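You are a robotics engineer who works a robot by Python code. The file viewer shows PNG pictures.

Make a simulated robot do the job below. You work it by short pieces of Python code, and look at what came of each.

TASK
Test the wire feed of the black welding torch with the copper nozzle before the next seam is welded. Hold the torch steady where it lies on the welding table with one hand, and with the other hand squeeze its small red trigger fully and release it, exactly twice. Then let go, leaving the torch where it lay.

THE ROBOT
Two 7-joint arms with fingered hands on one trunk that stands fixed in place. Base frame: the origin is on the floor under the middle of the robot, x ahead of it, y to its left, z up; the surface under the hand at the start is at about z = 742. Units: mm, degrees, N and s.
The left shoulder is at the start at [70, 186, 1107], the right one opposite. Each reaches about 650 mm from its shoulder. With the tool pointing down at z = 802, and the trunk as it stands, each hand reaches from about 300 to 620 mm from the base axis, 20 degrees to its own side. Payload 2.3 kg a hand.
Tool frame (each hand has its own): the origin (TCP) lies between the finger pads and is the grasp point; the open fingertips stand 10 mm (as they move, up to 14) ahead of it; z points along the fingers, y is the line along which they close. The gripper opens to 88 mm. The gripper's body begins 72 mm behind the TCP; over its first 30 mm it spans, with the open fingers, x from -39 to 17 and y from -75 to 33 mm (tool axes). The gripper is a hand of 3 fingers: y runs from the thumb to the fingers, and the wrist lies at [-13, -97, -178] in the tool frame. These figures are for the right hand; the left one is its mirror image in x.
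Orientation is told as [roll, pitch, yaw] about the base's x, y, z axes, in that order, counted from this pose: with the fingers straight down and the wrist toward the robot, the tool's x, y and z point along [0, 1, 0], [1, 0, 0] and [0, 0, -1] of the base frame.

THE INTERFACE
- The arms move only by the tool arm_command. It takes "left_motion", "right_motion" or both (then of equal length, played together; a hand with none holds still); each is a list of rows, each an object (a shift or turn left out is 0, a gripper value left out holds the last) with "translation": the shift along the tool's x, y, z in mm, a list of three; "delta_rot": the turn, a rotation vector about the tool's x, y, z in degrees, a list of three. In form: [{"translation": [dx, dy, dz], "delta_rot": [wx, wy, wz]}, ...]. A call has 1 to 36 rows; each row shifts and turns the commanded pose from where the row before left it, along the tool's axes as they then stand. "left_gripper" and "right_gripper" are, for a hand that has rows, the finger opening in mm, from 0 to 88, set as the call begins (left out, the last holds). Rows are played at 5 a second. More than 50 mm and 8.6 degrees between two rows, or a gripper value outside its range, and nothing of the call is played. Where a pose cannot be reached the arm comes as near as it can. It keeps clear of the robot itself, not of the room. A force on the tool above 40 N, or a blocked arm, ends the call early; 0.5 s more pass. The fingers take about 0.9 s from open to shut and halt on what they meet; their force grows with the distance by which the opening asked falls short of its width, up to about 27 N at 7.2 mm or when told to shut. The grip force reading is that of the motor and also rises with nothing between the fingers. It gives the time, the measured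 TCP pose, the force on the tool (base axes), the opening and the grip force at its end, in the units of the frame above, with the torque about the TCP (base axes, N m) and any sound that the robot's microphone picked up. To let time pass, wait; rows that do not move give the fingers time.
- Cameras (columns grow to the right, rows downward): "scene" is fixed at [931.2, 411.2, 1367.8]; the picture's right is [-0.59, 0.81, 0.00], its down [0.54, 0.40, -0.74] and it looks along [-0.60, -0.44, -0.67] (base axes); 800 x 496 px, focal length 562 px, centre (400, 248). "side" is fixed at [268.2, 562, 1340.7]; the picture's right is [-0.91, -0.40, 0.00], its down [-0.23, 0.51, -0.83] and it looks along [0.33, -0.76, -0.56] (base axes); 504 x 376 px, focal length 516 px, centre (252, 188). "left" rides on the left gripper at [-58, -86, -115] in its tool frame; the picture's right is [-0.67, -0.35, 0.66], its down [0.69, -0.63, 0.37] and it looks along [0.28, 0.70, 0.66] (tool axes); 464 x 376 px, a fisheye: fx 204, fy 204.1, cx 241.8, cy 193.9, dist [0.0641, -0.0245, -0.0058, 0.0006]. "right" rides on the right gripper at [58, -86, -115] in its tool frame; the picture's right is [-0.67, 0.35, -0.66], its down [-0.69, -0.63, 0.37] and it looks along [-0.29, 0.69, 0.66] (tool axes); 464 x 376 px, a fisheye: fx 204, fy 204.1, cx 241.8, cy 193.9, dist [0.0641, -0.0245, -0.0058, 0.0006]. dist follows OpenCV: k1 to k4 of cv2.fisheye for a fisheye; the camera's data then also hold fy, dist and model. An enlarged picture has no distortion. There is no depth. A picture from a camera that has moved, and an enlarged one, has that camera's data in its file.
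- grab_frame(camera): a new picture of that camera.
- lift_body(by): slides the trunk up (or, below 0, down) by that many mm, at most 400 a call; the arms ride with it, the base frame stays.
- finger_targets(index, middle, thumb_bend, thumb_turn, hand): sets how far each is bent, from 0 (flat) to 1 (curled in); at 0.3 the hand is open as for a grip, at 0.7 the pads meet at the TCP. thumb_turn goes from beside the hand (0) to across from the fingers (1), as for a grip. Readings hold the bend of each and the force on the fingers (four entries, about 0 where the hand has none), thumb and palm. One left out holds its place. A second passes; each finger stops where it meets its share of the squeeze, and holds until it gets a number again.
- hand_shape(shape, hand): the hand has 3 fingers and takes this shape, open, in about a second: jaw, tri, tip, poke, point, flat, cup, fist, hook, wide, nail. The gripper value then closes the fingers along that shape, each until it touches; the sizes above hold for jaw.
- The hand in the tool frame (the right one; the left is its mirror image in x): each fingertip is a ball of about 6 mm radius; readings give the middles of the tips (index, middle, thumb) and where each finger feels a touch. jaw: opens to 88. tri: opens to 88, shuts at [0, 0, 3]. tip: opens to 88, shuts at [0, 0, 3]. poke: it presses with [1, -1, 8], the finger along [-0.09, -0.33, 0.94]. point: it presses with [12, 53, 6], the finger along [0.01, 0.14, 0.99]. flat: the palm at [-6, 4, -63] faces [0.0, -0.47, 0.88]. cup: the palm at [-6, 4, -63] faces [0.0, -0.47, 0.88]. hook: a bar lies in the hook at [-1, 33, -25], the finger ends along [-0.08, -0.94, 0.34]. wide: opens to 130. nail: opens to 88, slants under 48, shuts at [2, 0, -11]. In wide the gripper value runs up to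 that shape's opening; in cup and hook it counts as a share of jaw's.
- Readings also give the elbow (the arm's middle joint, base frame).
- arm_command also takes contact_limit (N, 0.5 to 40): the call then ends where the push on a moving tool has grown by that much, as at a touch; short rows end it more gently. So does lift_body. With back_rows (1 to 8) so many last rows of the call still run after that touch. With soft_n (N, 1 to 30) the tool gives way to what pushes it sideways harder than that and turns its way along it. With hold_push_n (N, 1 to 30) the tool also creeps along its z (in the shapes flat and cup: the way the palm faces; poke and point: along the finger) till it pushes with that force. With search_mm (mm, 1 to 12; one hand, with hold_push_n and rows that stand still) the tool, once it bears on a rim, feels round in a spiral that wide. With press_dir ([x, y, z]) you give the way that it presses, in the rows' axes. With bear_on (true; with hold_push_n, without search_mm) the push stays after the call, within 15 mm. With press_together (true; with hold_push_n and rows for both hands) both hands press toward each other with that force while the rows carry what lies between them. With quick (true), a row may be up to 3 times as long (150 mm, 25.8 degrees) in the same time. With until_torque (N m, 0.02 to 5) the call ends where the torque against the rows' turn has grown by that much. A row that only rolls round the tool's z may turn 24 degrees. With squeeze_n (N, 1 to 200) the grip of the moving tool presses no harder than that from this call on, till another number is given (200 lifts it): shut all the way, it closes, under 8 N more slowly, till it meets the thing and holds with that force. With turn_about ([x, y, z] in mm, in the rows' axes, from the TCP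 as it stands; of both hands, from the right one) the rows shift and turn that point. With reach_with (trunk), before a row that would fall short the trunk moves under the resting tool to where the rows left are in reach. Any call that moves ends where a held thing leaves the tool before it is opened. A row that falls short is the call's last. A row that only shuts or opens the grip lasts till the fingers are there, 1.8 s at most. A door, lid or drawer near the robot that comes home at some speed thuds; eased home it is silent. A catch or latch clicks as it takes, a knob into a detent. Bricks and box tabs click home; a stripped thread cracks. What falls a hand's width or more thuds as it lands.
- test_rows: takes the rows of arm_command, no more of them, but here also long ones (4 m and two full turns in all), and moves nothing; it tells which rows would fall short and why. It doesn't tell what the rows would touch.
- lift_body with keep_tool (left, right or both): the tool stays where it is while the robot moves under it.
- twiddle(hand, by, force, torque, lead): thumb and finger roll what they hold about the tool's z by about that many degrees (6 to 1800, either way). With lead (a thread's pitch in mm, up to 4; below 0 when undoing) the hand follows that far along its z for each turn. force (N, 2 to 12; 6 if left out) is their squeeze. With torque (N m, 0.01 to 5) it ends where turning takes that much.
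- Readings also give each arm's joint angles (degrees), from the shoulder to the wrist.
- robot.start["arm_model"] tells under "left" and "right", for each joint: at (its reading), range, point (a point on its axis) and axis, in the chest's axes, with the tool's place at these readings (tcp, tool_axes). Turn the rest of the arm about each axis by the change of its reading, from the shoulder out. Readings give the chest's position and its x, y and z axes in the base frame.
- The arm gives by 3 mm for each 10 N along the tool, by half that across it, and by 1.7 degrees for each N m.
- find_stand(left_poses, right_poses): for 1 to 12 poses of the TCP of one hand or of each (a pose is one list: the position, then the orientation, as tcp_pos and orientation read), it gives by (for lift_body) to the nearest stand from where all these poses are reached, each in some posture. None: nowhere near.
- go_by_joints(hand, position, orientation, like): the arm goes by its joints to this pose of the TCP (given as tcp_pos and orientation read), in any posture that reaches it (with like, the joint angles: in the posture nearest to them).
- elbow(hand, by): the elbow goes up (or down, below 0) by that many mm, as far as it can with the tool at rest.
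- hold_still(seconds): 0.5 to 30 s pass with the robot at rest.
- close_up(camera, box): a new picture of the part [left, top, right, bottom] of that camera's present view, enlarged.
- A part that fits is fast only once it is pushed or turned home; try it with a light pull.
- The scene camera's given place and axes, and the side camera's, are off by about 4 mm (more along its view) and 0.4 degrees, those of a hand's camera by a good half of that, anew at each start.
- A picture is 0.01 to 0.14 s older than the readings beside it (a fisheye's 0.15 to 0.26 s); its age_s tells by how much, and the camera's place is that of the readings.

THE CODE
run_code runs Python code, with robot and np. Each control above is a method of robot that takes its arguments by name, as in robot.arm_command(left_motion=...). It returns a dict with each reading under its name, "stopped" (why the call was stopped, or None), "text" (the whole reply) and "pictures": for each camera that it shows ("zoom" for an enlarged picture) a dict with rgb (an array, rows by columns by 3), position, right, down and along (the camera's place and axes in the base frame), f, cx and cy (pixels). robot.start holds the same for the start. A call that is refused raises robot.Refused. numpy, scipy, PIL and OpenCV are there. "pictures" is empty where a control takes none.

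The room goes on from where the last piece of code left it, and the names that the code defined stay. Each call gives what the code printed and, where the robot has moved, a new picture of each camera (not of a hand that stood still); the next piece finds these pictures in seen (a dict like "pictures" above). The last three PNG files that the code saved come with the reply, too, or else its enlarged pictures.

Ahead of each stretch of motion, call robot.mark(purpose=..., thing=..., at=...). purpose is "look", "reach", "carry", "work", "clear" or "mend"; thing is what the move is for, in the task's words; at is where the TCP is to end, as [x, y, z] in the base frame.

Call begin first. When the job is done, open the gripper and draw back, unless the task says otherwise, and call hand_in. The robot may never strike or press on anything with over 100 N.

Request:
begin()

```text
The code runs in /workdir/runs/start0.
time: 0.0
left_tcp_pos: [377.3, 183.3, 1031.5]
left_orientation: [0.1, 0.1, 0.0]
left_ft_force: [-0.1, -0.5, -0.3]
left_wrist_torque: [-0.02, 0.01, 0.02]
left_gripper_width: 87.5
left_grasp_force: 0.1
left_shape: jaw
left_bend: [0.3, 0.3, 0.3, 0.97]
left_finger forces: [0.1, 0.0, 0.0, 0.1, 0.1, 0.0]
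left_fingertips: [[-5.1, 49.7, 1.5], [9.0, 49.2, 3.8], [0.0, -49.7, 1.1]]
left_joint angles: [170.0, 38.7, 23.1, 129.0, 97.9, 43.3, -112.9]
left_elbow: [125.6, 321.8, 1284.2]
right_tcp_pos: [406.0, -204.3, 1022.8]
right_orientation: [0.0, 0.2, 0.0]
right_ft_force: [-0.2, -0.1, 0.0]
right_wrist_torque: [0.0, -0.02, -0.02]
right_gripper_width: 87.6
right_grasp_force: 0.0
right_shape: jaw
right_bend: [0.3, 0.3, 0.3, 0.97]
right_finger forces: [0.0, 0.0, 0.0, 0.0, 0.0, 0.0]
right_fingertips: [[5.1, 48.8, 2.0], [-9.5, 50.0, 3.1], [-0.8, -50.8, 0.7]]
right_joint angles: [169.9, 11.4, -1.1, 121.6, -33.5, -12.5, 23.7]
right_elbow: [133.0, -232.3, 1320.7]
trunk travel left (down, up): [-665.0, 175.0]
chest position: [3.9, 1.7, 1107.2]
chest axes: [[1.0, 0.0, -0.0035], [0.0, 1.0, -0.0004], [0.0035, 0.0004, 1.0]]
at 0 s; pictures: scene, right, left, side
```

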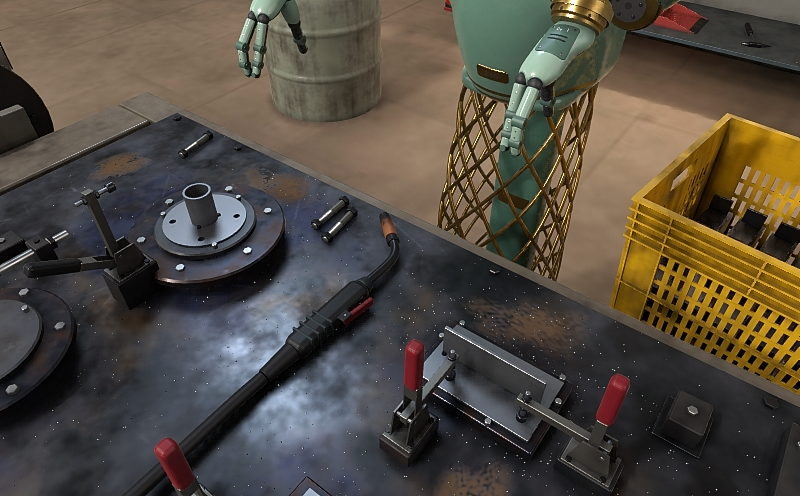

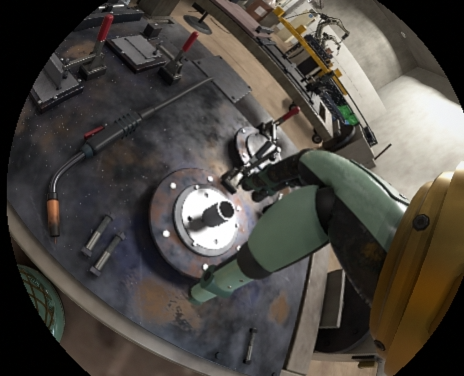

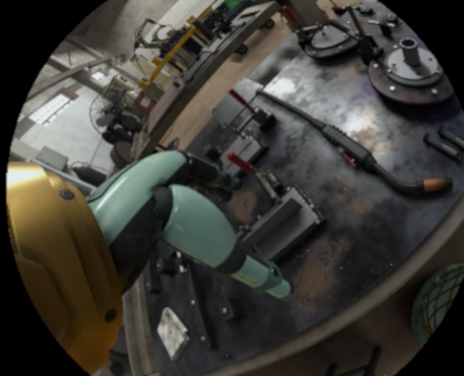

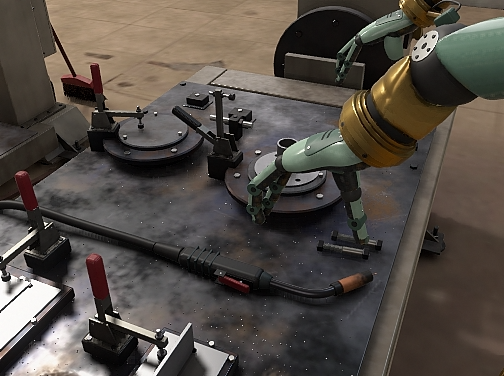

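```python
from PIL import Image
import json
print(robot.start.keys())
for k,v in robot.start['pictures'].items():
    print(k,{a:(b if a!='rgb' else b.shape) for a,b in v.items()})
z1=robot.close_up(camera='scene',box=[270,250,410,380])
z2=robot.close_up(camera='side',box=[150,225,300,325])
z3=robot.close_up(camera='scene',box=[200,190,460,420])
for z in (z1,z2,z3):
    print({a:(b if a!='rgb' else b.shape) for a,b in z['pictures']['zoom'].items()})
print(robot.start['arm_model'])
```

```text
dict_keys(['stopped', 'text', 'time', 'left_tcp_pos', 'left_orientation', 'left_ft_force', 'left_wrist_torque', 'left_gripper_width', 'left_grasp_force', 'left_shape', 'left_bend', 'left_finger forces', 'left_fingertips', 'left_joint angles', 'left_elbow', 'right_tcp_pos', 'right_orientation', 'right_ft_force', 'right_wrist_torque', 'right_gripper_width', 'right_grasp_force', 'right_shape', 'right_bend', 'right_finger forces', 'right_fingertips', 'right_joint angles', 'right_elbow', 'trunk travel left (down, up)', 'chest position', 'chest axes', 'pictures', 'arm_model'])
scene {'position': array([ 931.2,  411.2, 1367.8]), 'right': array([-0.5916,  0.8062,  0.    ]), 'down': array([ 0.539 ,  0.3955, -0.7437]), 'along': array([-0.5996, -0.44  , -0.6686]), 'f': 561.5, 'cx': 400.0, 'cy': 248.0, 'age_s': 0.119, 'rgb': (496, 800, 3)}
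right {'position': array([ 320.6, -145.5, 1137. ]), 'right': array([ 0.3495, -0.6698,  0.6552]), 'down': array([-0.6296, -0.6858, -0.3652]), 'along': array([ 0.6939, -0.2848, -0.6614]), 'f': 204.0, 'cx': 241.8, 'cy': 193.9, 'fy': 204.1, 'dist': array([ 0.0641, -0.0245, -0.0058,  0.0006]), 'model': 'fisheye', 'age_s': 0.238, 'rgb': (376, 464, 3)}
left {'position': array([ 292.4,  124.2, 1147.3]), 'right': array([-0.351 , -0.6699, -0.6544]), 'down': array([-0.629 ,  0.6863, -0.3652]), 'along': array([ 0.6937,  0.2834, -0.6621]), 'f': 204.0, 'cx': 241.8, 'cy': 193.9, 'fy': 204.1, 'dist': array([ 0.0641, -0.0245, -0.0058,  0.0006]), 'model': 'fisheye', 'age_s': 0.21, 'rgb': (376, 464, 3)}
side {'position': array([ 268.2,  562. , 1340.7]), 'right': array([-0.9146, -0.4043,  0.    ]), 'down': array([-0.2272,  0.5141, -0.8271]), 'along': array([ 0.3344, -0.7565, -0.5621]), 'f': 516.5, 'cx': 252.0, 'cy': 188.0, 'age_s': 0.129, 'rgb': (376, 504, 3)}
{'position': array([ 931.2,  411.2, 1367.8]), 'right': array([-0.5916,  0.8062,  0.    ]), 'down': array([ 0.539 ,  0.3955, -0.7437]), 'along': array([-0.5996, -0.44  , -0.6686]), 'f': 2142.5, 'cx': 628.9, 'cy': -7.6, 'age_s': 0.119, 'rgb': (496, 800, 3)}
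{'position': array([ 268.2,  562. , 1340.7]), 'right': array([-0.9146, -0.4043,  0.    ]), 'down': array([-0.2272,  0.5141, -0.8271]), 'along': array([ 0.3344, -0.7565, -0.5621]), 'f': 1735.5, 'cx': 342.7, 'cy': -104.3, 'age_s': 0.129, 'rgb': (376, 504, 3)}
{'position': array([ 931.2,  411.2, 1367.8]), 'right': array([-0.5916,  0.8062,  0.    ]), 'down': array([ 0.539 ,  0.3955, -0.7437]), 'along': array([-0.5996, -0.44  , -0.6686]), 'f': 1211.0, 'cx': 551.0, 'cy': 125.1, 'age_s': 0.119, 'rgb': (496, 800, 3)}
{'left': {'at': [170.05, 38.71, 23.1, 128.98, 97.91, 43.26, -112.93], 'range': [[-66.0, 170.0], [-23.0, 147.0], [-147.0, 147.0], [2.0, 144.0], [-164.0, 164.0], [-115.0, 115.0], [-172.0, 172.0]], 'point': [[66.2, 131.7, 0.0], [66.2, 185.5, 0.0], [75.2, 228.4, 52.8], [118.2, 321.4, 178.0], [178.5, 285.5, 164.8], [272.4, 194.9, 104.9], [305.8, 194.9, 61.2]], 'axis': [[0.0, -1.0, -0.0004], [-0.9856, -0.0001, 0.1694], [-0.1322, -0.625, -0.7693], [0.2892, 0.7181, -0.6331], [-0.6539, 0.6311, 0.4172], [0.7323, 0.3893, 0.5588], [-0.6066, -0.0002, 0.795]], 'slides': [False, False, False, False, False, False, False], 'tcp': [370.4, 182.2, -72.3], 'tool_axes': [[0.0001, 1.0, 0.0003], [1.0, -0.0001, 0.006], [0.006, 0.0003, -1.0]]}, 'right': {'at': [169.88, 11.39, -1.1, 121.59, -33.52, -12.53, 23.73], 'range': [[-66.0, 170.0], [-23.0, 147.0], [-147.0, 147.0], [2.0, 144.0], [-164.0, 164.0], [-115.0, 115.0], [-172.0, 172.0]], 'point': [[66.2, -132.7, -0.1], [66.2, -186.4, -0.1], [77.7, -200.0, 66.1], [127.5, -232.1, 216.7], [193.3, -230.3, 189.2], [301.0, -217.7, 95.1], [334.4, -217.7, 51.4]], 'axis': [[0.0, -1.0, -0.0004], [0.9851, 0.0001, -0.1722], [0.1688, -0.1979, 0.9656], [0.0529, 0.9801, 0.1916], [0.7499, 0.0877, -0.6557], [0.32, -0.9156, 0.2435], [0.6065, 0.0005, -0.7951]],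 'slides': [False, False, False, False, False, False, False], 'tcp': [399.0, -204.9, -82.2], 'tool_axes': [[0.0, 1.0, 0.0006], [1.0, 0.0, 0.0059], [0.0059, 0.0006, -1.0]]}}
at 0 s; pictures: 002_zoom.png, 003_zoom.png, 004_zoom.png
```

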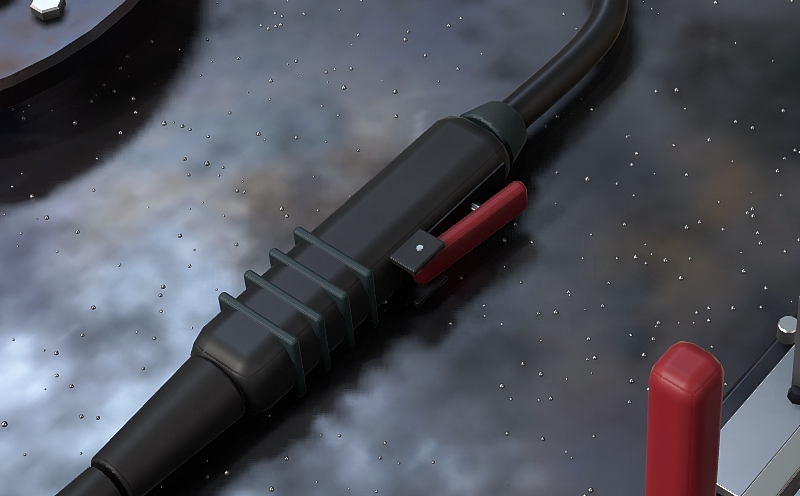

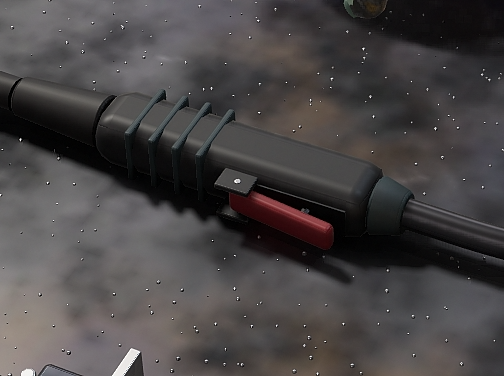

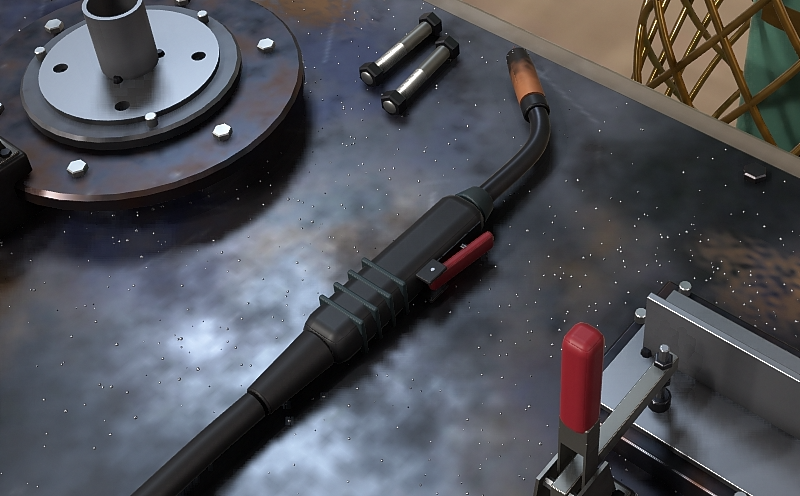

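```python
import cv2
from scipy.spatial.transform import Rotation as Rot
np.set_printoptions(precision=1,suppress=True)
def ray(p,u,v):
    if p.get('model')=='fisheye':
        K=np.array([[p['f'],0,p['cx']],[0,p['fy'],p['cy']],[0,0,1.]])
        x,y=cv2.fisheye.undistortPoints(np.array([[[u,v]]],float),K,np.array(p['dist'],float))[0,0]
    else:
        x=(u-p['cx'])/p['f'];y=(v-p['cy'])/p['f']
    d=x*np.array(p['right'])+y*np.array(p['down'])+np.array(p['along'])
    return np.array(p['position'],float),d/np.linalg.norm(d)
def tri(*obs):
    A=np.zeros((3,3));b=np.zeros(3);rs=[ray(*o) for o in obs]
    for o,d in rs:
        M=np.eye(3)-np.outer(d,d);A+=M;b+=M@o
    X=np.linalg.solve(A,b)
    return X,[round(float(np.linalg.norm(np.cross(X-o,d))),1) for o,d in rs]
def onz(p,u,v,z):
    o,d=ray(p,u,v);return o+d*(z-o[2])/d[2]
def proj(p,X):
    X=np.atleast_2d(X).astype(float)-np.array(p['position'])
    c=np.stack([X@np.array(p['right']),X@np.array(p['down']),X@np.array(p['along'])],1)
    if p.get('model')=='fisheye':
        K=np.array([[p['f'],0,p['cx']],[0,p['fy'],p['cy']],[0,0,1.]])
        return cv2.fisheye.projectPoints(c[None],np.zeros(3),np.zeros(3),K,np.array(p['dist'],float))[0][0]
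    return np.stack([p['cx']+p['f']*c[:,0]/c[:,2],p['cy']+p['f']*c[:,1]/c[:,2]],1)
Z1=z1['pictures']['zoom'];Z2=z2['pictures']['zoom'];Z3=z3['pictures']['zoom']
print('pivot',tri((Z1,419.5,247),(Z2,237,181)))
print('plunger',tri((Z1,475,206),(Z2,304,211)))
print('trigger tip top',tri((Z1,521,184),(Z2,331,226)))
print('rib1 far corner',tri((Z1,299,229),(Z2,232,111)))
print('rib4 far corner',tri((Z1,222,294),(Z2,163,91)))
print('rib1 near corner',tri((Z1,371,274),(Z2,198,154)))
print('rib4 near corner',tri((Z1,295,340),(Z2,128,132)))
a=robot.close_up(camera='scene',box=[320,275,400,335])
b=robot.close_up(camera='side',box=[195,255,285,315])
c=robot.close_up(camera='right',box=[60,95,160,175])
d=robot.close_up(camera='left',box=[305,110,395,190])
ZA,ZB,ZC,ZD=[x['pictures']['zoom'] for x in (a,b,c,d)]
Image.fromarray(ZA['rgb']).save('a.png')
Image.fromarray(ZB['rgb']).resize((1008,752),Image.LANCZOS).save('b.png')
Image.fromarray(np.hstack([ZC['rgb'],ZD['rgb']])).resize((1856,752),Image.LANCZOS).save('c.png')
```

```text
pivot (array([554.8,  38.3, 773.2]), [2.0, 2.0])
plunger (array([521.4,  36.6, 765.2]), [2.3, 2.3])
trigger tip top (array([504.3,  45. , 769. ]), [3.1, 3.1])
rib1 far corner (array([576.9,  -0.5, 777.3]), [2.0, 2.0])
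rib4 far corner (array([615.6,  -1.8, 776.1]), [1.5, 1.5])
rib1 near corner (array([577.4,  34.7, 777.8]), [2.7, 2.7])
rib4 near corner (array([615.8,  33.4, 777.2]), [2.2, 2.2])
at 0 s; pictures: a.png, b.png, c.png
```

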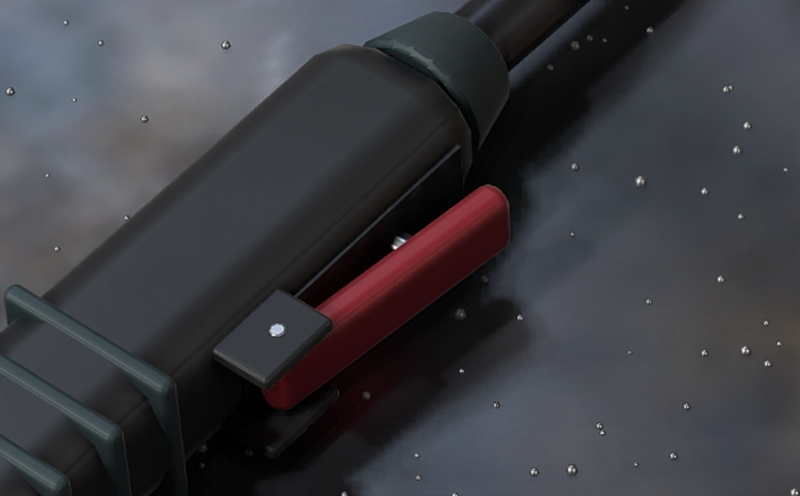

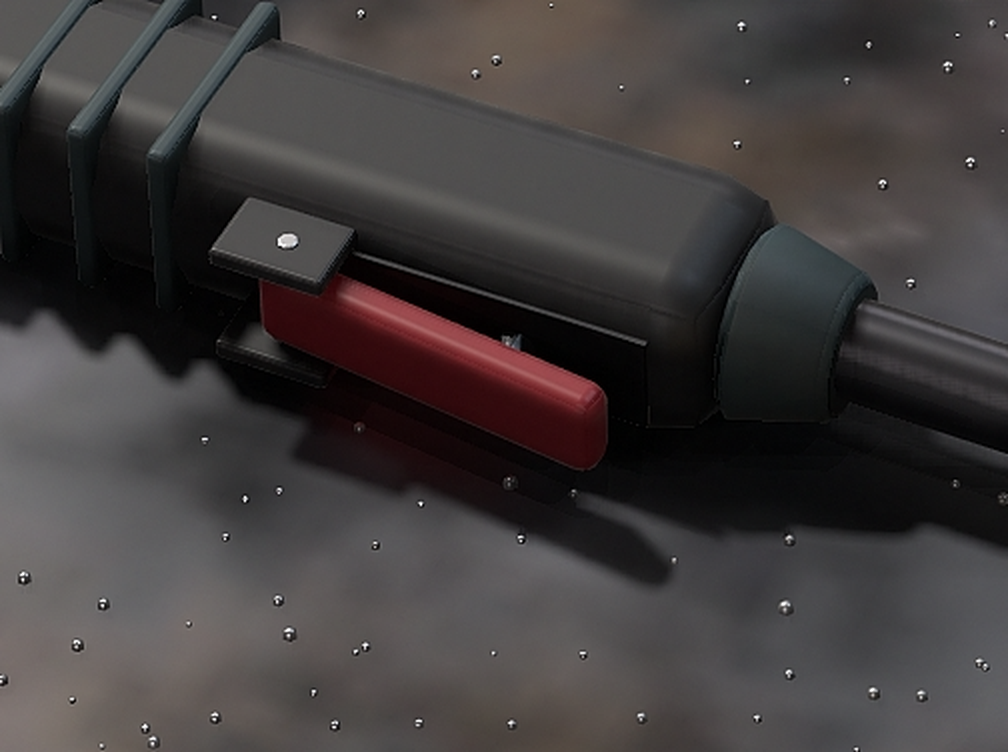

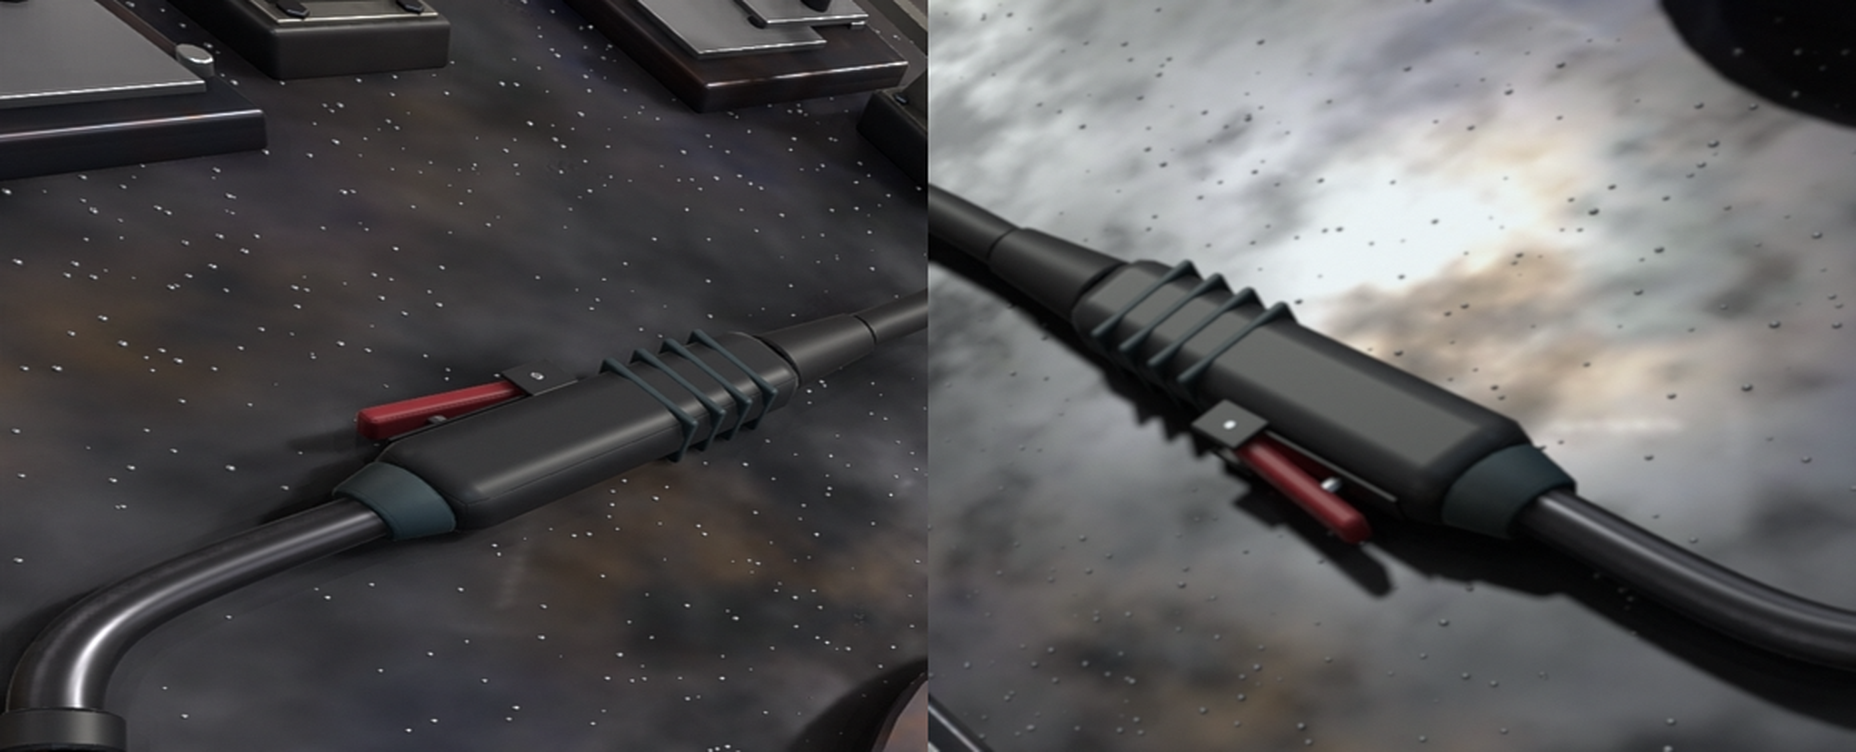

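```python
def C(u,v): return (ZC,u/2,v/2)
def D(u,v): return (ZD,(u-928)/2,v/2)
def B(u,v): return (ZB,u/2,v/2)
def A(u,v): return (ZA,u,v)
pts={'pivot':[A(277,330),B(288,241),C(538,376),D(1229,425)],
'plunger':[A(399,242),B(511,341),C(437,420),D(1331,485)],
'tip top':[A(493,192),B(590,390),C(365,416),D(1359,523)],
'rib1 far':[A(14,290),B(268,8),C(692,425),D(1285,306)],
'rib1 near':[A(169,385),B(156,158),C(606,364),D(1183,381)],
}
for k,v in pts.items():
    print(k,tri(*v),'hands',tri(*v[2:]),'fixed',tri(*v[:2]))
def topview(p,z,x0=280,x1=800,y0=-300,y1=350,s=2):
    xs=np.arange(x1,x0,-1/s);ys=np.arange(y1,y0,-1/s)
    X,Y=np.meshgrid(xs,ys,indexing='ij')
    P=np.stack([X.ravel(),Y.ravel(),np.full(X.size,z)],1)
    uv=proj(p,P).reshape(*X.shape,2).astype(np.float32)
    im=cv2.remap(p['rgb'],uv[...,0]-.5,uv[...,1]-.5,cv2.INTER_CUBIC)
    im=(255*(im/255.)**0.7).astype(np.uint8)
    for x in range(int(np.ceil(x0/50)*50),int(x1),50):
        r=int((x1-x)*s);cv2.line(im,(0,r),(im.shape[1],r),(0,255,0),1);cv2.putText(im,str(x),(2,r-2),0,.45,(255,255,0),1)
    for y in range(int(np.ceil(y0/50)*50),int(y1),50):
        c=int((y1-y)*s);cv2.line(im,(c,0),(c,im.shape[0]),(0,255,0),1);cv2.putText(im,str(y),(c+2,12),0,.45,(255,255,0),1)
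    return im
S=robot.start['pictures']
Image.fromarray(topview(S['scene'],760)).save('a.png')
Image.fromarray(topview(S['right'],760)).save('b.png')
Image.fromarray(topview(S['left'],760)).save('c.png')
```

```text
pivot (array([559.5,  40.3, 792.4]), [11.6, 14.3, 13.4, 23.8]) hands (array([535.8,  28.8, 836.4]), [1.4, 1.4]) fixed (array([554.7,  38.1, 772.8]), [2.1, 2.1])
plunger (array([527. ,  39.8, 786.3]), [12.4, 15.1, 14.0, 25.2]) hands (array([505.5,  27.9, 833.3]), [1.2, 1.2]) fixed (array([521.2,  36.7, 764.9]), [2.6, 2.6])
tip top (array([511.2,  46. , 788.9]), [12.8, 14.5, 13.5, 26.4]) hands (array([491. ,  32.6, 836.3]), [0.9, 0.9]) fixed (array([505.3,  45.2, 769.5]), [2.7, 2.7])
rib1 far (array([580.1,   5.2, 797.1]), [10.6, 12.8, 16.3, 20.1]) hands (array([554.7,  -1. , 838. ]), [5.8, 5.8]) fixed (array([577.1,  -0.7, 777.1]), [1.9, 1.9])
rib1 near (array([580.9,  36.2, 795. ]), [11.0, 12.9, 12.9, 22.6]) hands (array([555.2,  25.6, 837.1]), [1.5, 1.5]) fixed (array([577.3,  34.3, 776.9]), [2.0, 2.0])
at 0 s; pictures: a.png, b.png, c.png
```

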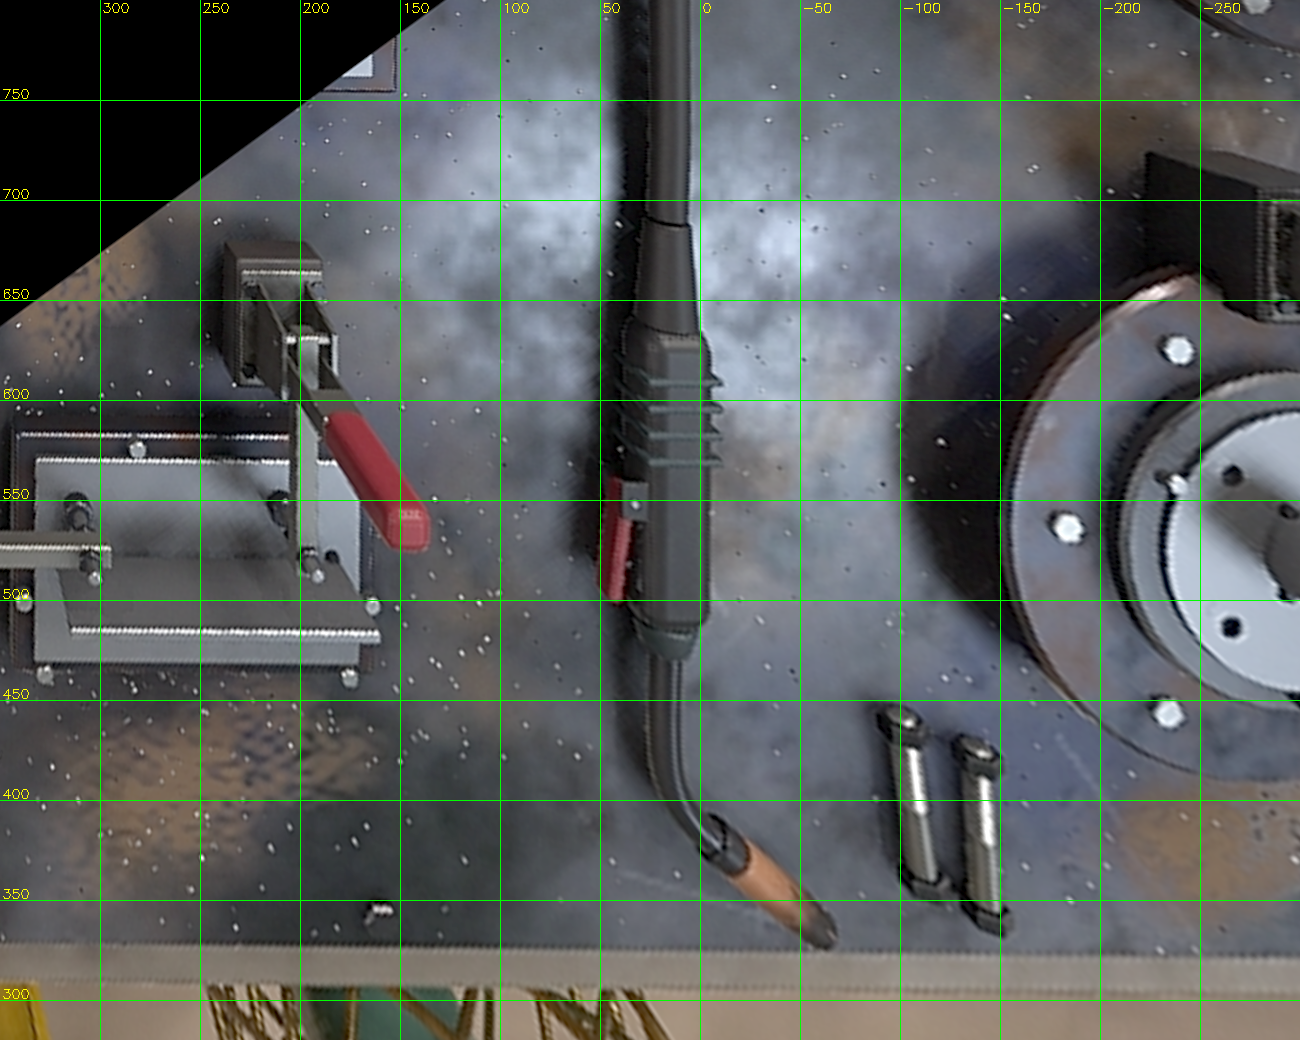

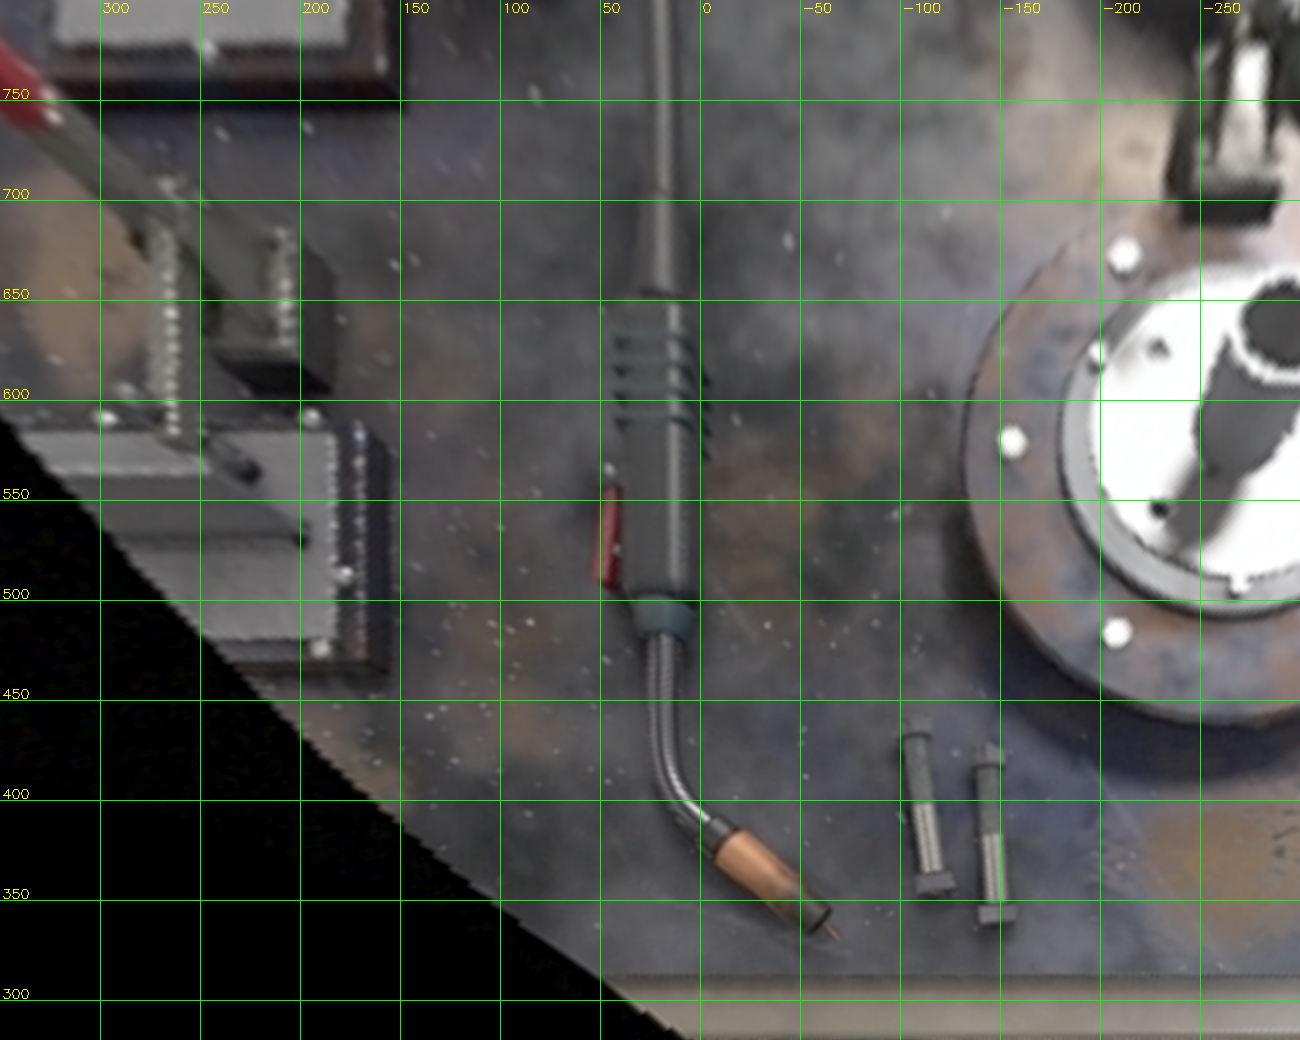

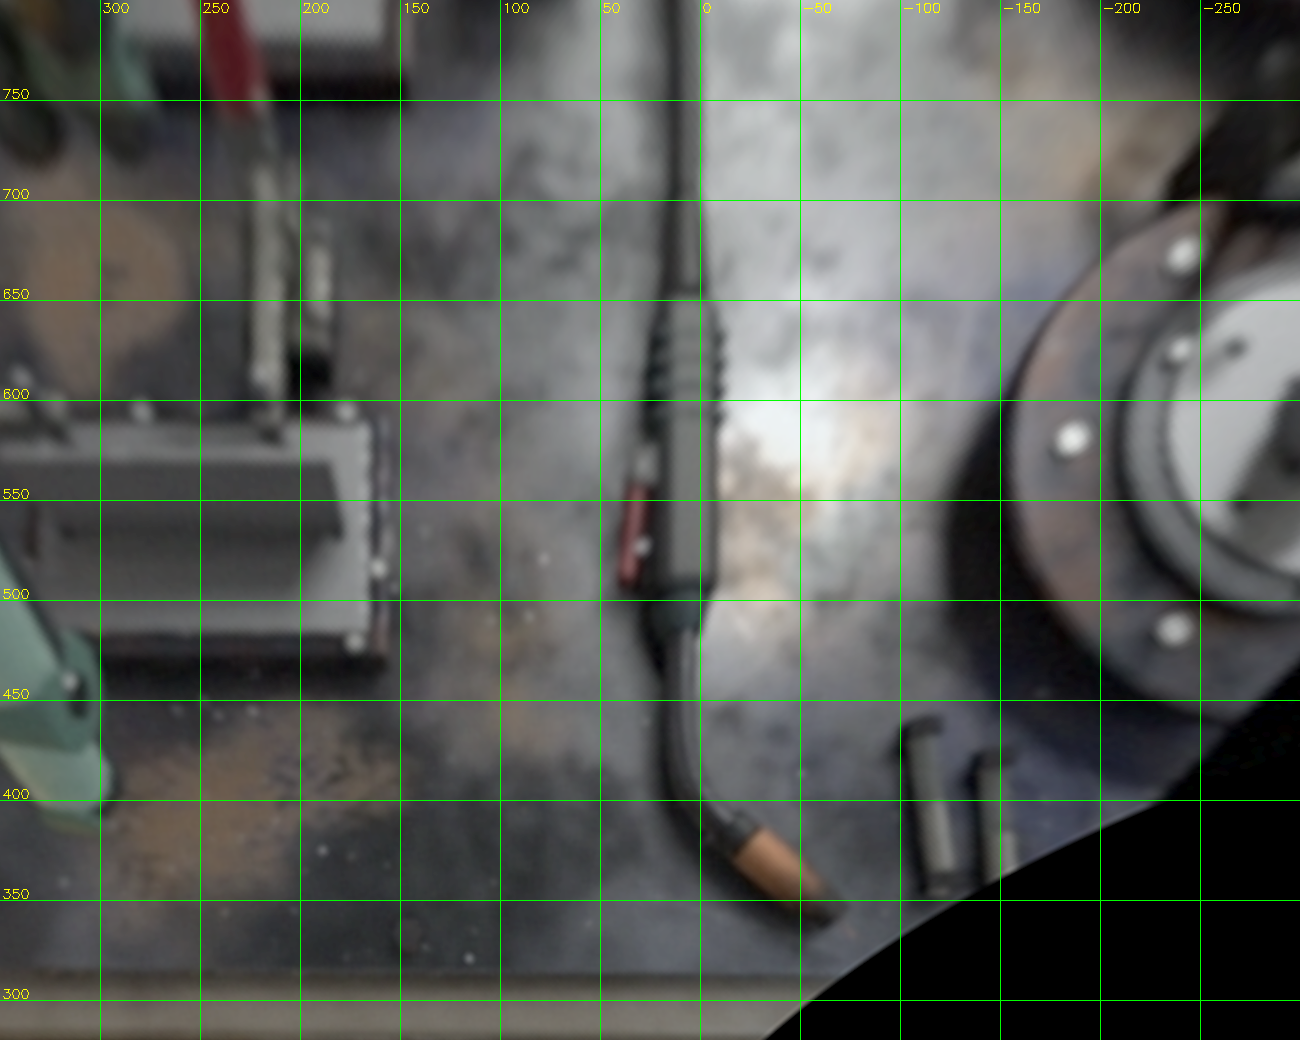

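```python
np.set_printoptions(precision=3,suppress=True)
for z in (ZC,ZD): print({a:(b if a!='rgb' else b.shape) for a,b in z.items()})
P=np.array([554.7,38.1,773])
print(proj(S['right'],P),proj(S['left'],P),proj(ZC,P),proj(ZD,P))
print(c['text'])
```

```text
{'position': array([ 320.6, -145.5, 1137. ]), 'right': array([ 0.349, -0.67 ,  0.655]), 'down': array([-0.63 , -0.686, -0.365]), 'along': array([ 0.694, -0.285, -0.661]), 'f': 520.7, 'cx': 683.0, 'cy': 443.0, 'age_s': 0.238, 'rgb': (464, 464, 3)}
{'position': array([ 292.4,  124.2, 1147.3]), 'right': array([-0.351, -0.67 , -0.654]), 'down': array([-0.629,  0.686, -0.365]), 'along': array([ 0.694,  0.283, -0.662]), 'f': 722.6, 'cx': -230.0, 'cy': 428.9, 'age_s': 0.21, 'rgb': (464, 464, 3)}
[[105.541 125.472]] [[339.773 153.22 ]] [[268.03  234.707]] [[145.315 273.138]]
2.55 times; it has an f, cx and cy of its own
at 0 s; pictures: none, as the robot has not moved
```

```python
np.set_printoptions(precision=1,suppress=True)
def C(u,v): return (ZC,u/2,v*464/752)
def D(u,v): return (ZD,(u-928)/2,v*464/752)
pts={'pivot':[A(277,330),B(288,241),C(538,376),D(1229,425)],
'plunger':[A(399,242),B(511,341),C(437,420),D(1331,485)],
'tip top':[A(493,192),B(590,390),C(365,416),D(1359,523)],
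'rib1 far':[A(14,290),B(268,8),C(692,425),D(1285,306)],
'rib1 near':[A(169,385),B(156,158),C(606,364),D(1183,381)],
}
for k,v in pts.items():
    print(k,tri(*v),'hands',tri(*v[2:]),'fixed',tri(*v[:2]))
sc,sd=S['scene'],S['side']
print('clamp1 top',tri((sc,414,343),(sd,94,257)))
print('clamp pipe',tri((sc,197,191),(sd,287,143)))
print('nozzle tip',tri((sc,384,214),(sd,369,276)))
e=robot.close_up(camera='right',box=[25,150,115,250])
f=robot.close_up(camera='left',box=[375,150,464,220])
g=robot.close_up(camera='side',box=[300,250,390,310])
ZE,ZF,ZG=[x['pictures']['zoom'] for x in (e,f,g)]
```

```text
pivot (array([555.2,  36.9, 774.3]), [3.9, 1.1, 1.7, 4.7]) hands (array([550.3,  34.4, 783.2]), [0.1, 0.1]) fixed (array([554.7,  38.1, 772.8]), [2.1, 2.1])
plunger (array([521.3,  36.1, 766.5]), [4.0, 1.4, 2.3, 4.3]) hands (array([516.5,  34. , 775.9]), [0.4, 0.4]) fixed (array([521.2,  36.7, 764.9]), [2.6, 2.6])
tip top (array([504.9,  43.3, 769.7]), [4.4, 1.0, 2.2, 5.0]) hands (array([499.8,  40.5, 779.7]), [0.4, 0.4]) fixed (array([505.3,  45.2, 769.5]), [2.7, 2.7])
rib1 far (array([577.2,  -2.3, 777.8]), [3.6, 0.2, 1.6, 4.4]) hands (array([571.7,  -4. , 786.2]), [0.0, 0.0]) fixed (array([577.1,  -0.7, 777.1]), [1.9, 1.9])
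rib1 near (array([577.4,  32.3, 777.3]), [3.8, 0.3, 1.5, 4.7]) hands (array([571.8,  29.8, 785.9]), [0.8, 0.8]) fixed (array([577.3,  34.3, 776.9]), [2.0, 2.0])
clamp1 top (array([634.4, 209.8, 918.4]), [1.6, 1.6])
clamp pipe (array([ 554.3, -249.1,  860.7]), [0.3, 0.3])
nozzle tip (array([340.2, -56.5, 768.9]), [0.0, 0.0])
at 0 s; pictures: 009_zoom.png, 010_zoom.png, 011_zoom.png
```

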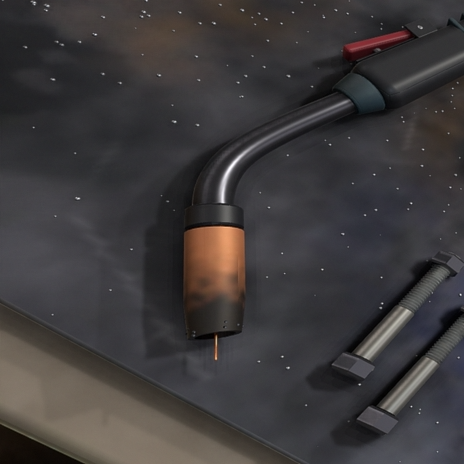

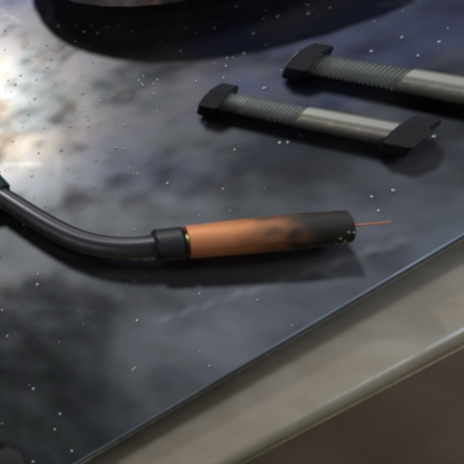

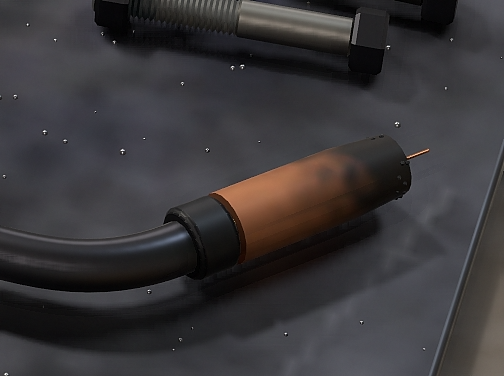

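```python
R0=np.array([[0,1,0],[1,0,0],[0,0,-1.]]).T
def Rof(o): return Rot.from_euler('xyz',o,degrees=True).as_matrix()@R0
def oof(R): return Rot.from_matrix(R@R0.T).as_euler('xyz',degrees=True)
def Rg(yaw,tilt,lean=0): return Rot.from_euler('y',-tilt,degrees=True).as_matrix()@Rot.from_euler('x',lean,degrees=True).as_matrix()@Rot.from_euler('z',yaw,degrees=True).as_matrix()@R0
def rows_from(p,R,poses):
    out=[]
    for q,Q in poses:
        out.append({'translation':[float(v) for v in R.T@(np.array(q)-p)],'delta_rot':[float(v) for v in Rot.from_matrix(R.T@Q).as_rotvec(degrees=True)]})
        p,R=np.array(q,float),Q
    return out
def interp(p,R,q,Q,n):
    w=Rot.from_matrix(R.T@Q).as_rotvec()
    return [(p+(np.array(q)-p)*s,R@Rot.from_rotvec(w*s).as_matrix()) for s in np.arange(1,n+1)/n]
st=robot.start
cur={h:(np.array(st[h+'_tcp_pos'],float),Rof(st[h+'_orientation'])) for h in ('left','right')}
for t in (10,15,20,25,30,35,40):
    L=[517,21,760]+list(oof(Rg(-90,t)));Rr=[435,15,758]+list(oof(Rg(90,t)))
    r=robot.find_stand(left_poses=[[float(x) for x in L]]);r2=robot.find_stand(right_poses=[[float(x) for x in Rr]])
    print(t,np.array(L),r['text'],'|',r2['text'])
for t in (35,45,55):
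    Rr=[600,15,760]+list(oof(Rg(90,t)))
    print(t,robot.find_stand(right_poses=[[float(x) for x in Rr]])['text'])
```

```text
10 [517.  21. 760.  10.   0. -90.] by: None | by: -200.0
15 [517.  21. 760.  15.   0. -90.] by: -200.0 | by: -100.0
20 [517.  21. 760.  20.   0. -90.] by: -200.0 | by: -100.0
25 [517.  21. 760.  25.   0. -90.] by: -200.0 | by: -100.0
30 [517.  21. 760.  30.   0. -90.] by: -200.0 | by: -100.0
35 [517.  21. 760.  35.   0. -90.] by: -200.0 | by: 0.0
40 [517.  21. 760.  40.   0. -90.] by: -200.0 | by: 0.0
35 by: None
45 by: None
55 by: -200.0
at 0 s; pictures: scene, side
```

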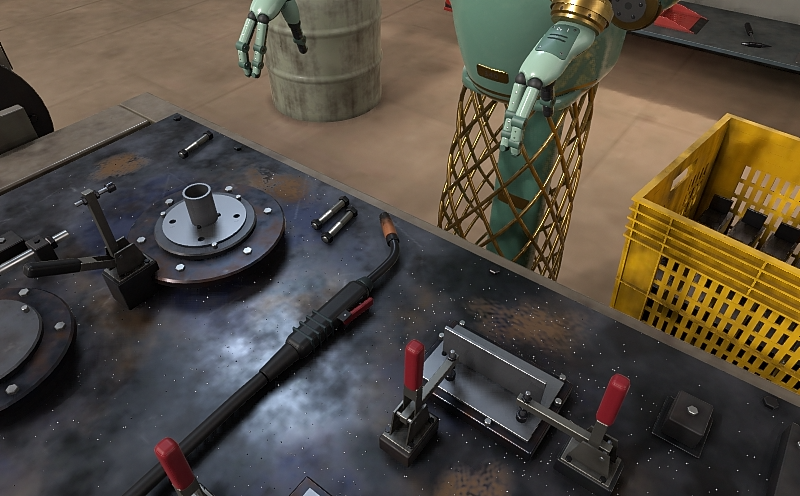

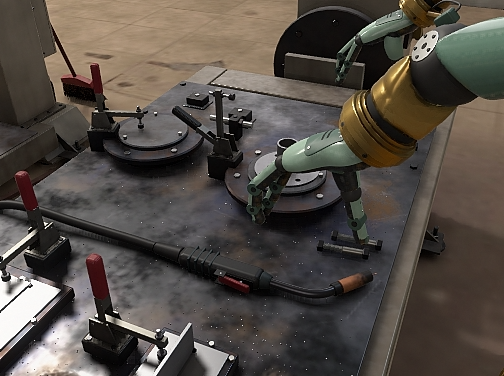

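```python
AM=st['arm_model']
def fk(h,q):
    m=AM[h];R=np.eye(3);t=np.zeros(3);pts=[];axs=[]
    for i in range(7):
        a=np.array(m['axis'][i]);a=a/np.linalg.norm(a);p=np.array(m['point'][i])
        pts.append(R@p+t);axs.append(R@a)
        Ri=Rot.from_rotvec(a*np.radians(q[i]-m['at'][i])).as_matrix()
        t=R@(p-Ri@p)+t;R=R@Ri
    return R@np.array(m['tcp'])+t,R@np.array(m['tool_axes']).T,np.array(pts),np.array(axs)
def ik(h,q,p,Q,it=60):
    q=np.array(q,float);rg=np.array(AM[h]['range'])
    for _ in range(it):
        x,R,pts,ax=fk(h,q)
        e=np.r_[p-x,200*Rot.from_matrix(Q@R.T).as_rotvec()]
        J=np.vstack([np.cross(ax,x-pts).T,200*ax.T])
        dq=J.T@np.linalg.solve(J@J.T+100*np.eye(6),e)
        q=np.clip(q+np.degrees(dq),rg[:,0],rg[:,1])
    return q,np.linalg.norm(e),pts
ch=np.array(st['chest position'])
for drop in (150,180):
  for h,tg,Q in (('left',[517,21,760],Rg(-90,25)),('right',[432,15,758],Rg(90,30))):
    q=st[h+'_joint angles']
    pre=np.array(tg)-Q[:,2]*70+[0,0,drop]
    path=interp(*cur[h],pre,Q,14)+interp(pre,Q,np.array(tg)+[0,0,drop],Q,3)
    for i,(p,R) in enumerate(path):
        q,e,pts=ik(h,q,p-ch,R)
        if i in (6,13,16): print(drop,h,i,q,round(e,1),'elbow',pts[3]+ch-[0,0,drop],'wrist',pts[5]+ch-[0,0,drop])
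    print(robot.test_rows(**{h+'_motion':rows_from(*cur[h],path)})['text'])
```

```text
150 left 6 [ 145.7   31.8   34.3  116.    90.7   22.  -148.1] 0.0 elbow [ 198.6  296.5 1113.4] wrist [ 334.5  163.  1019.4]
150 left 13 [  86.3   24.1  106.6   77.5   90.    60.7 -172. ] 195.1 elbow [288.  260.3 950.5] wrist [432.1 111.9 999. ]
150 left 16 [  78.7   15.8  108.3   58.2   90.    56.3 -172. ] 251.3 elbow [293.3 228.6 921. ] wrist [469.6 111.6 940. ]
left hand would fall short: row 10, 11, 12, 13, 14 (row 10: joint 7 at its end (1 is at the shoulder); short by 9.0 mm and 4.0 degrees; another posture of the arm reaches the last pose; with reach_with the robot looks for a place from which the rows are in reach)
left fingertips at the last pose, as now bent (base frame): [[513.0, -29.0, 908.0], [526.0, -30.0, 913.0], [517.0, 70.0, 910.0]]
150 right 6 [162.2   2.8  10.9 128.1 -48.1  11.8   8.9] 0.0 elbow [ 160.9 -191.8 1168.2] wrist [ 296.3 -152.2 1009.5]
150 right 13 [148.9  -4.4  24.3 116.8 -71.   17.7  -4.1] 0.0 elbow [ 205.  -157.8 1141.3] wrist [319.  -81.9 979. ]
150 right 16 [133.1 -10.8  16.8 105.1 -65.   24.4 -12.1] 0.0 elbow [ 247.8 -135.4 1094.3] wrist [354.  -81.9 918.4]
every row is in reach
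right fingertips at the last pose, as now bent (base frame): [[428.0, 64.0, 904.0], [440.0, 65.0, 910.0], [432.0, -35.0, 907.0]]
180 left 6 [ 146.3   33.7   37.5  114.7   96.8   26.  -154.4] 0.0 elbow [ 194.5  302.5 1082.5] wrist [ 334.5  163.  1004.4]
180 left 13 [  88.5   22.3  111.2   75.3   90.    66.4 -172. ] 194.9 elbow [290.  254.2 930.6] wrist [432.1 112.  999. ]
180 left 16 [  82.    15.9  110.2   59.    90.    60.2 -172. ] 243.8 elbow [295.  229.1 904.4] wrist [468.4 111.6 939.4]
left hand would fall short: row 10, 11, 12, 13, 14 (row 10: joint 7 at its end (1 is at the shoulder); short by 14.0 mm and 6.0 degrees; another posture of the arm reaches the last pose; with reach_with the robot looks for a place from which the rows are in reach)
left fingertips at the last pose, as now bent (base frame): [[512.0, -29.0, 937.0], [525.0, -30.0, 942.0], [516.0, 70.0, 940.0]]
180 right 6 [164.2   7.4  13.6 126.9 -49.    5.5   8.3] 0.0 elbow [ 152.7 -209.  1140.3] wrist [ 296.3 -152.2  994.5]
180 right 13 [142.8  14.8  41.5 115.4 -74.3  -6.6 -11. ] 0.0 elbow [ 219.4 -228.2 1096.4] wrist [319.  -81.9 979. ]
180 right 16 [134.8   0.9  27.1 105.9 -73.1  10.9 -11.2] 0.0 elbow [ 246.5 -178.  1074.3] wrist [354.  -81.9 918.4]
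every row is in reach
right fingertips at the last pose, as now bent (base frame): [[428.0, 64.0, 933.0], [440.0, 65.0, 940.0], [432.0, -35.0, 937.0]]
at 0 s; pictures: scene, side
```

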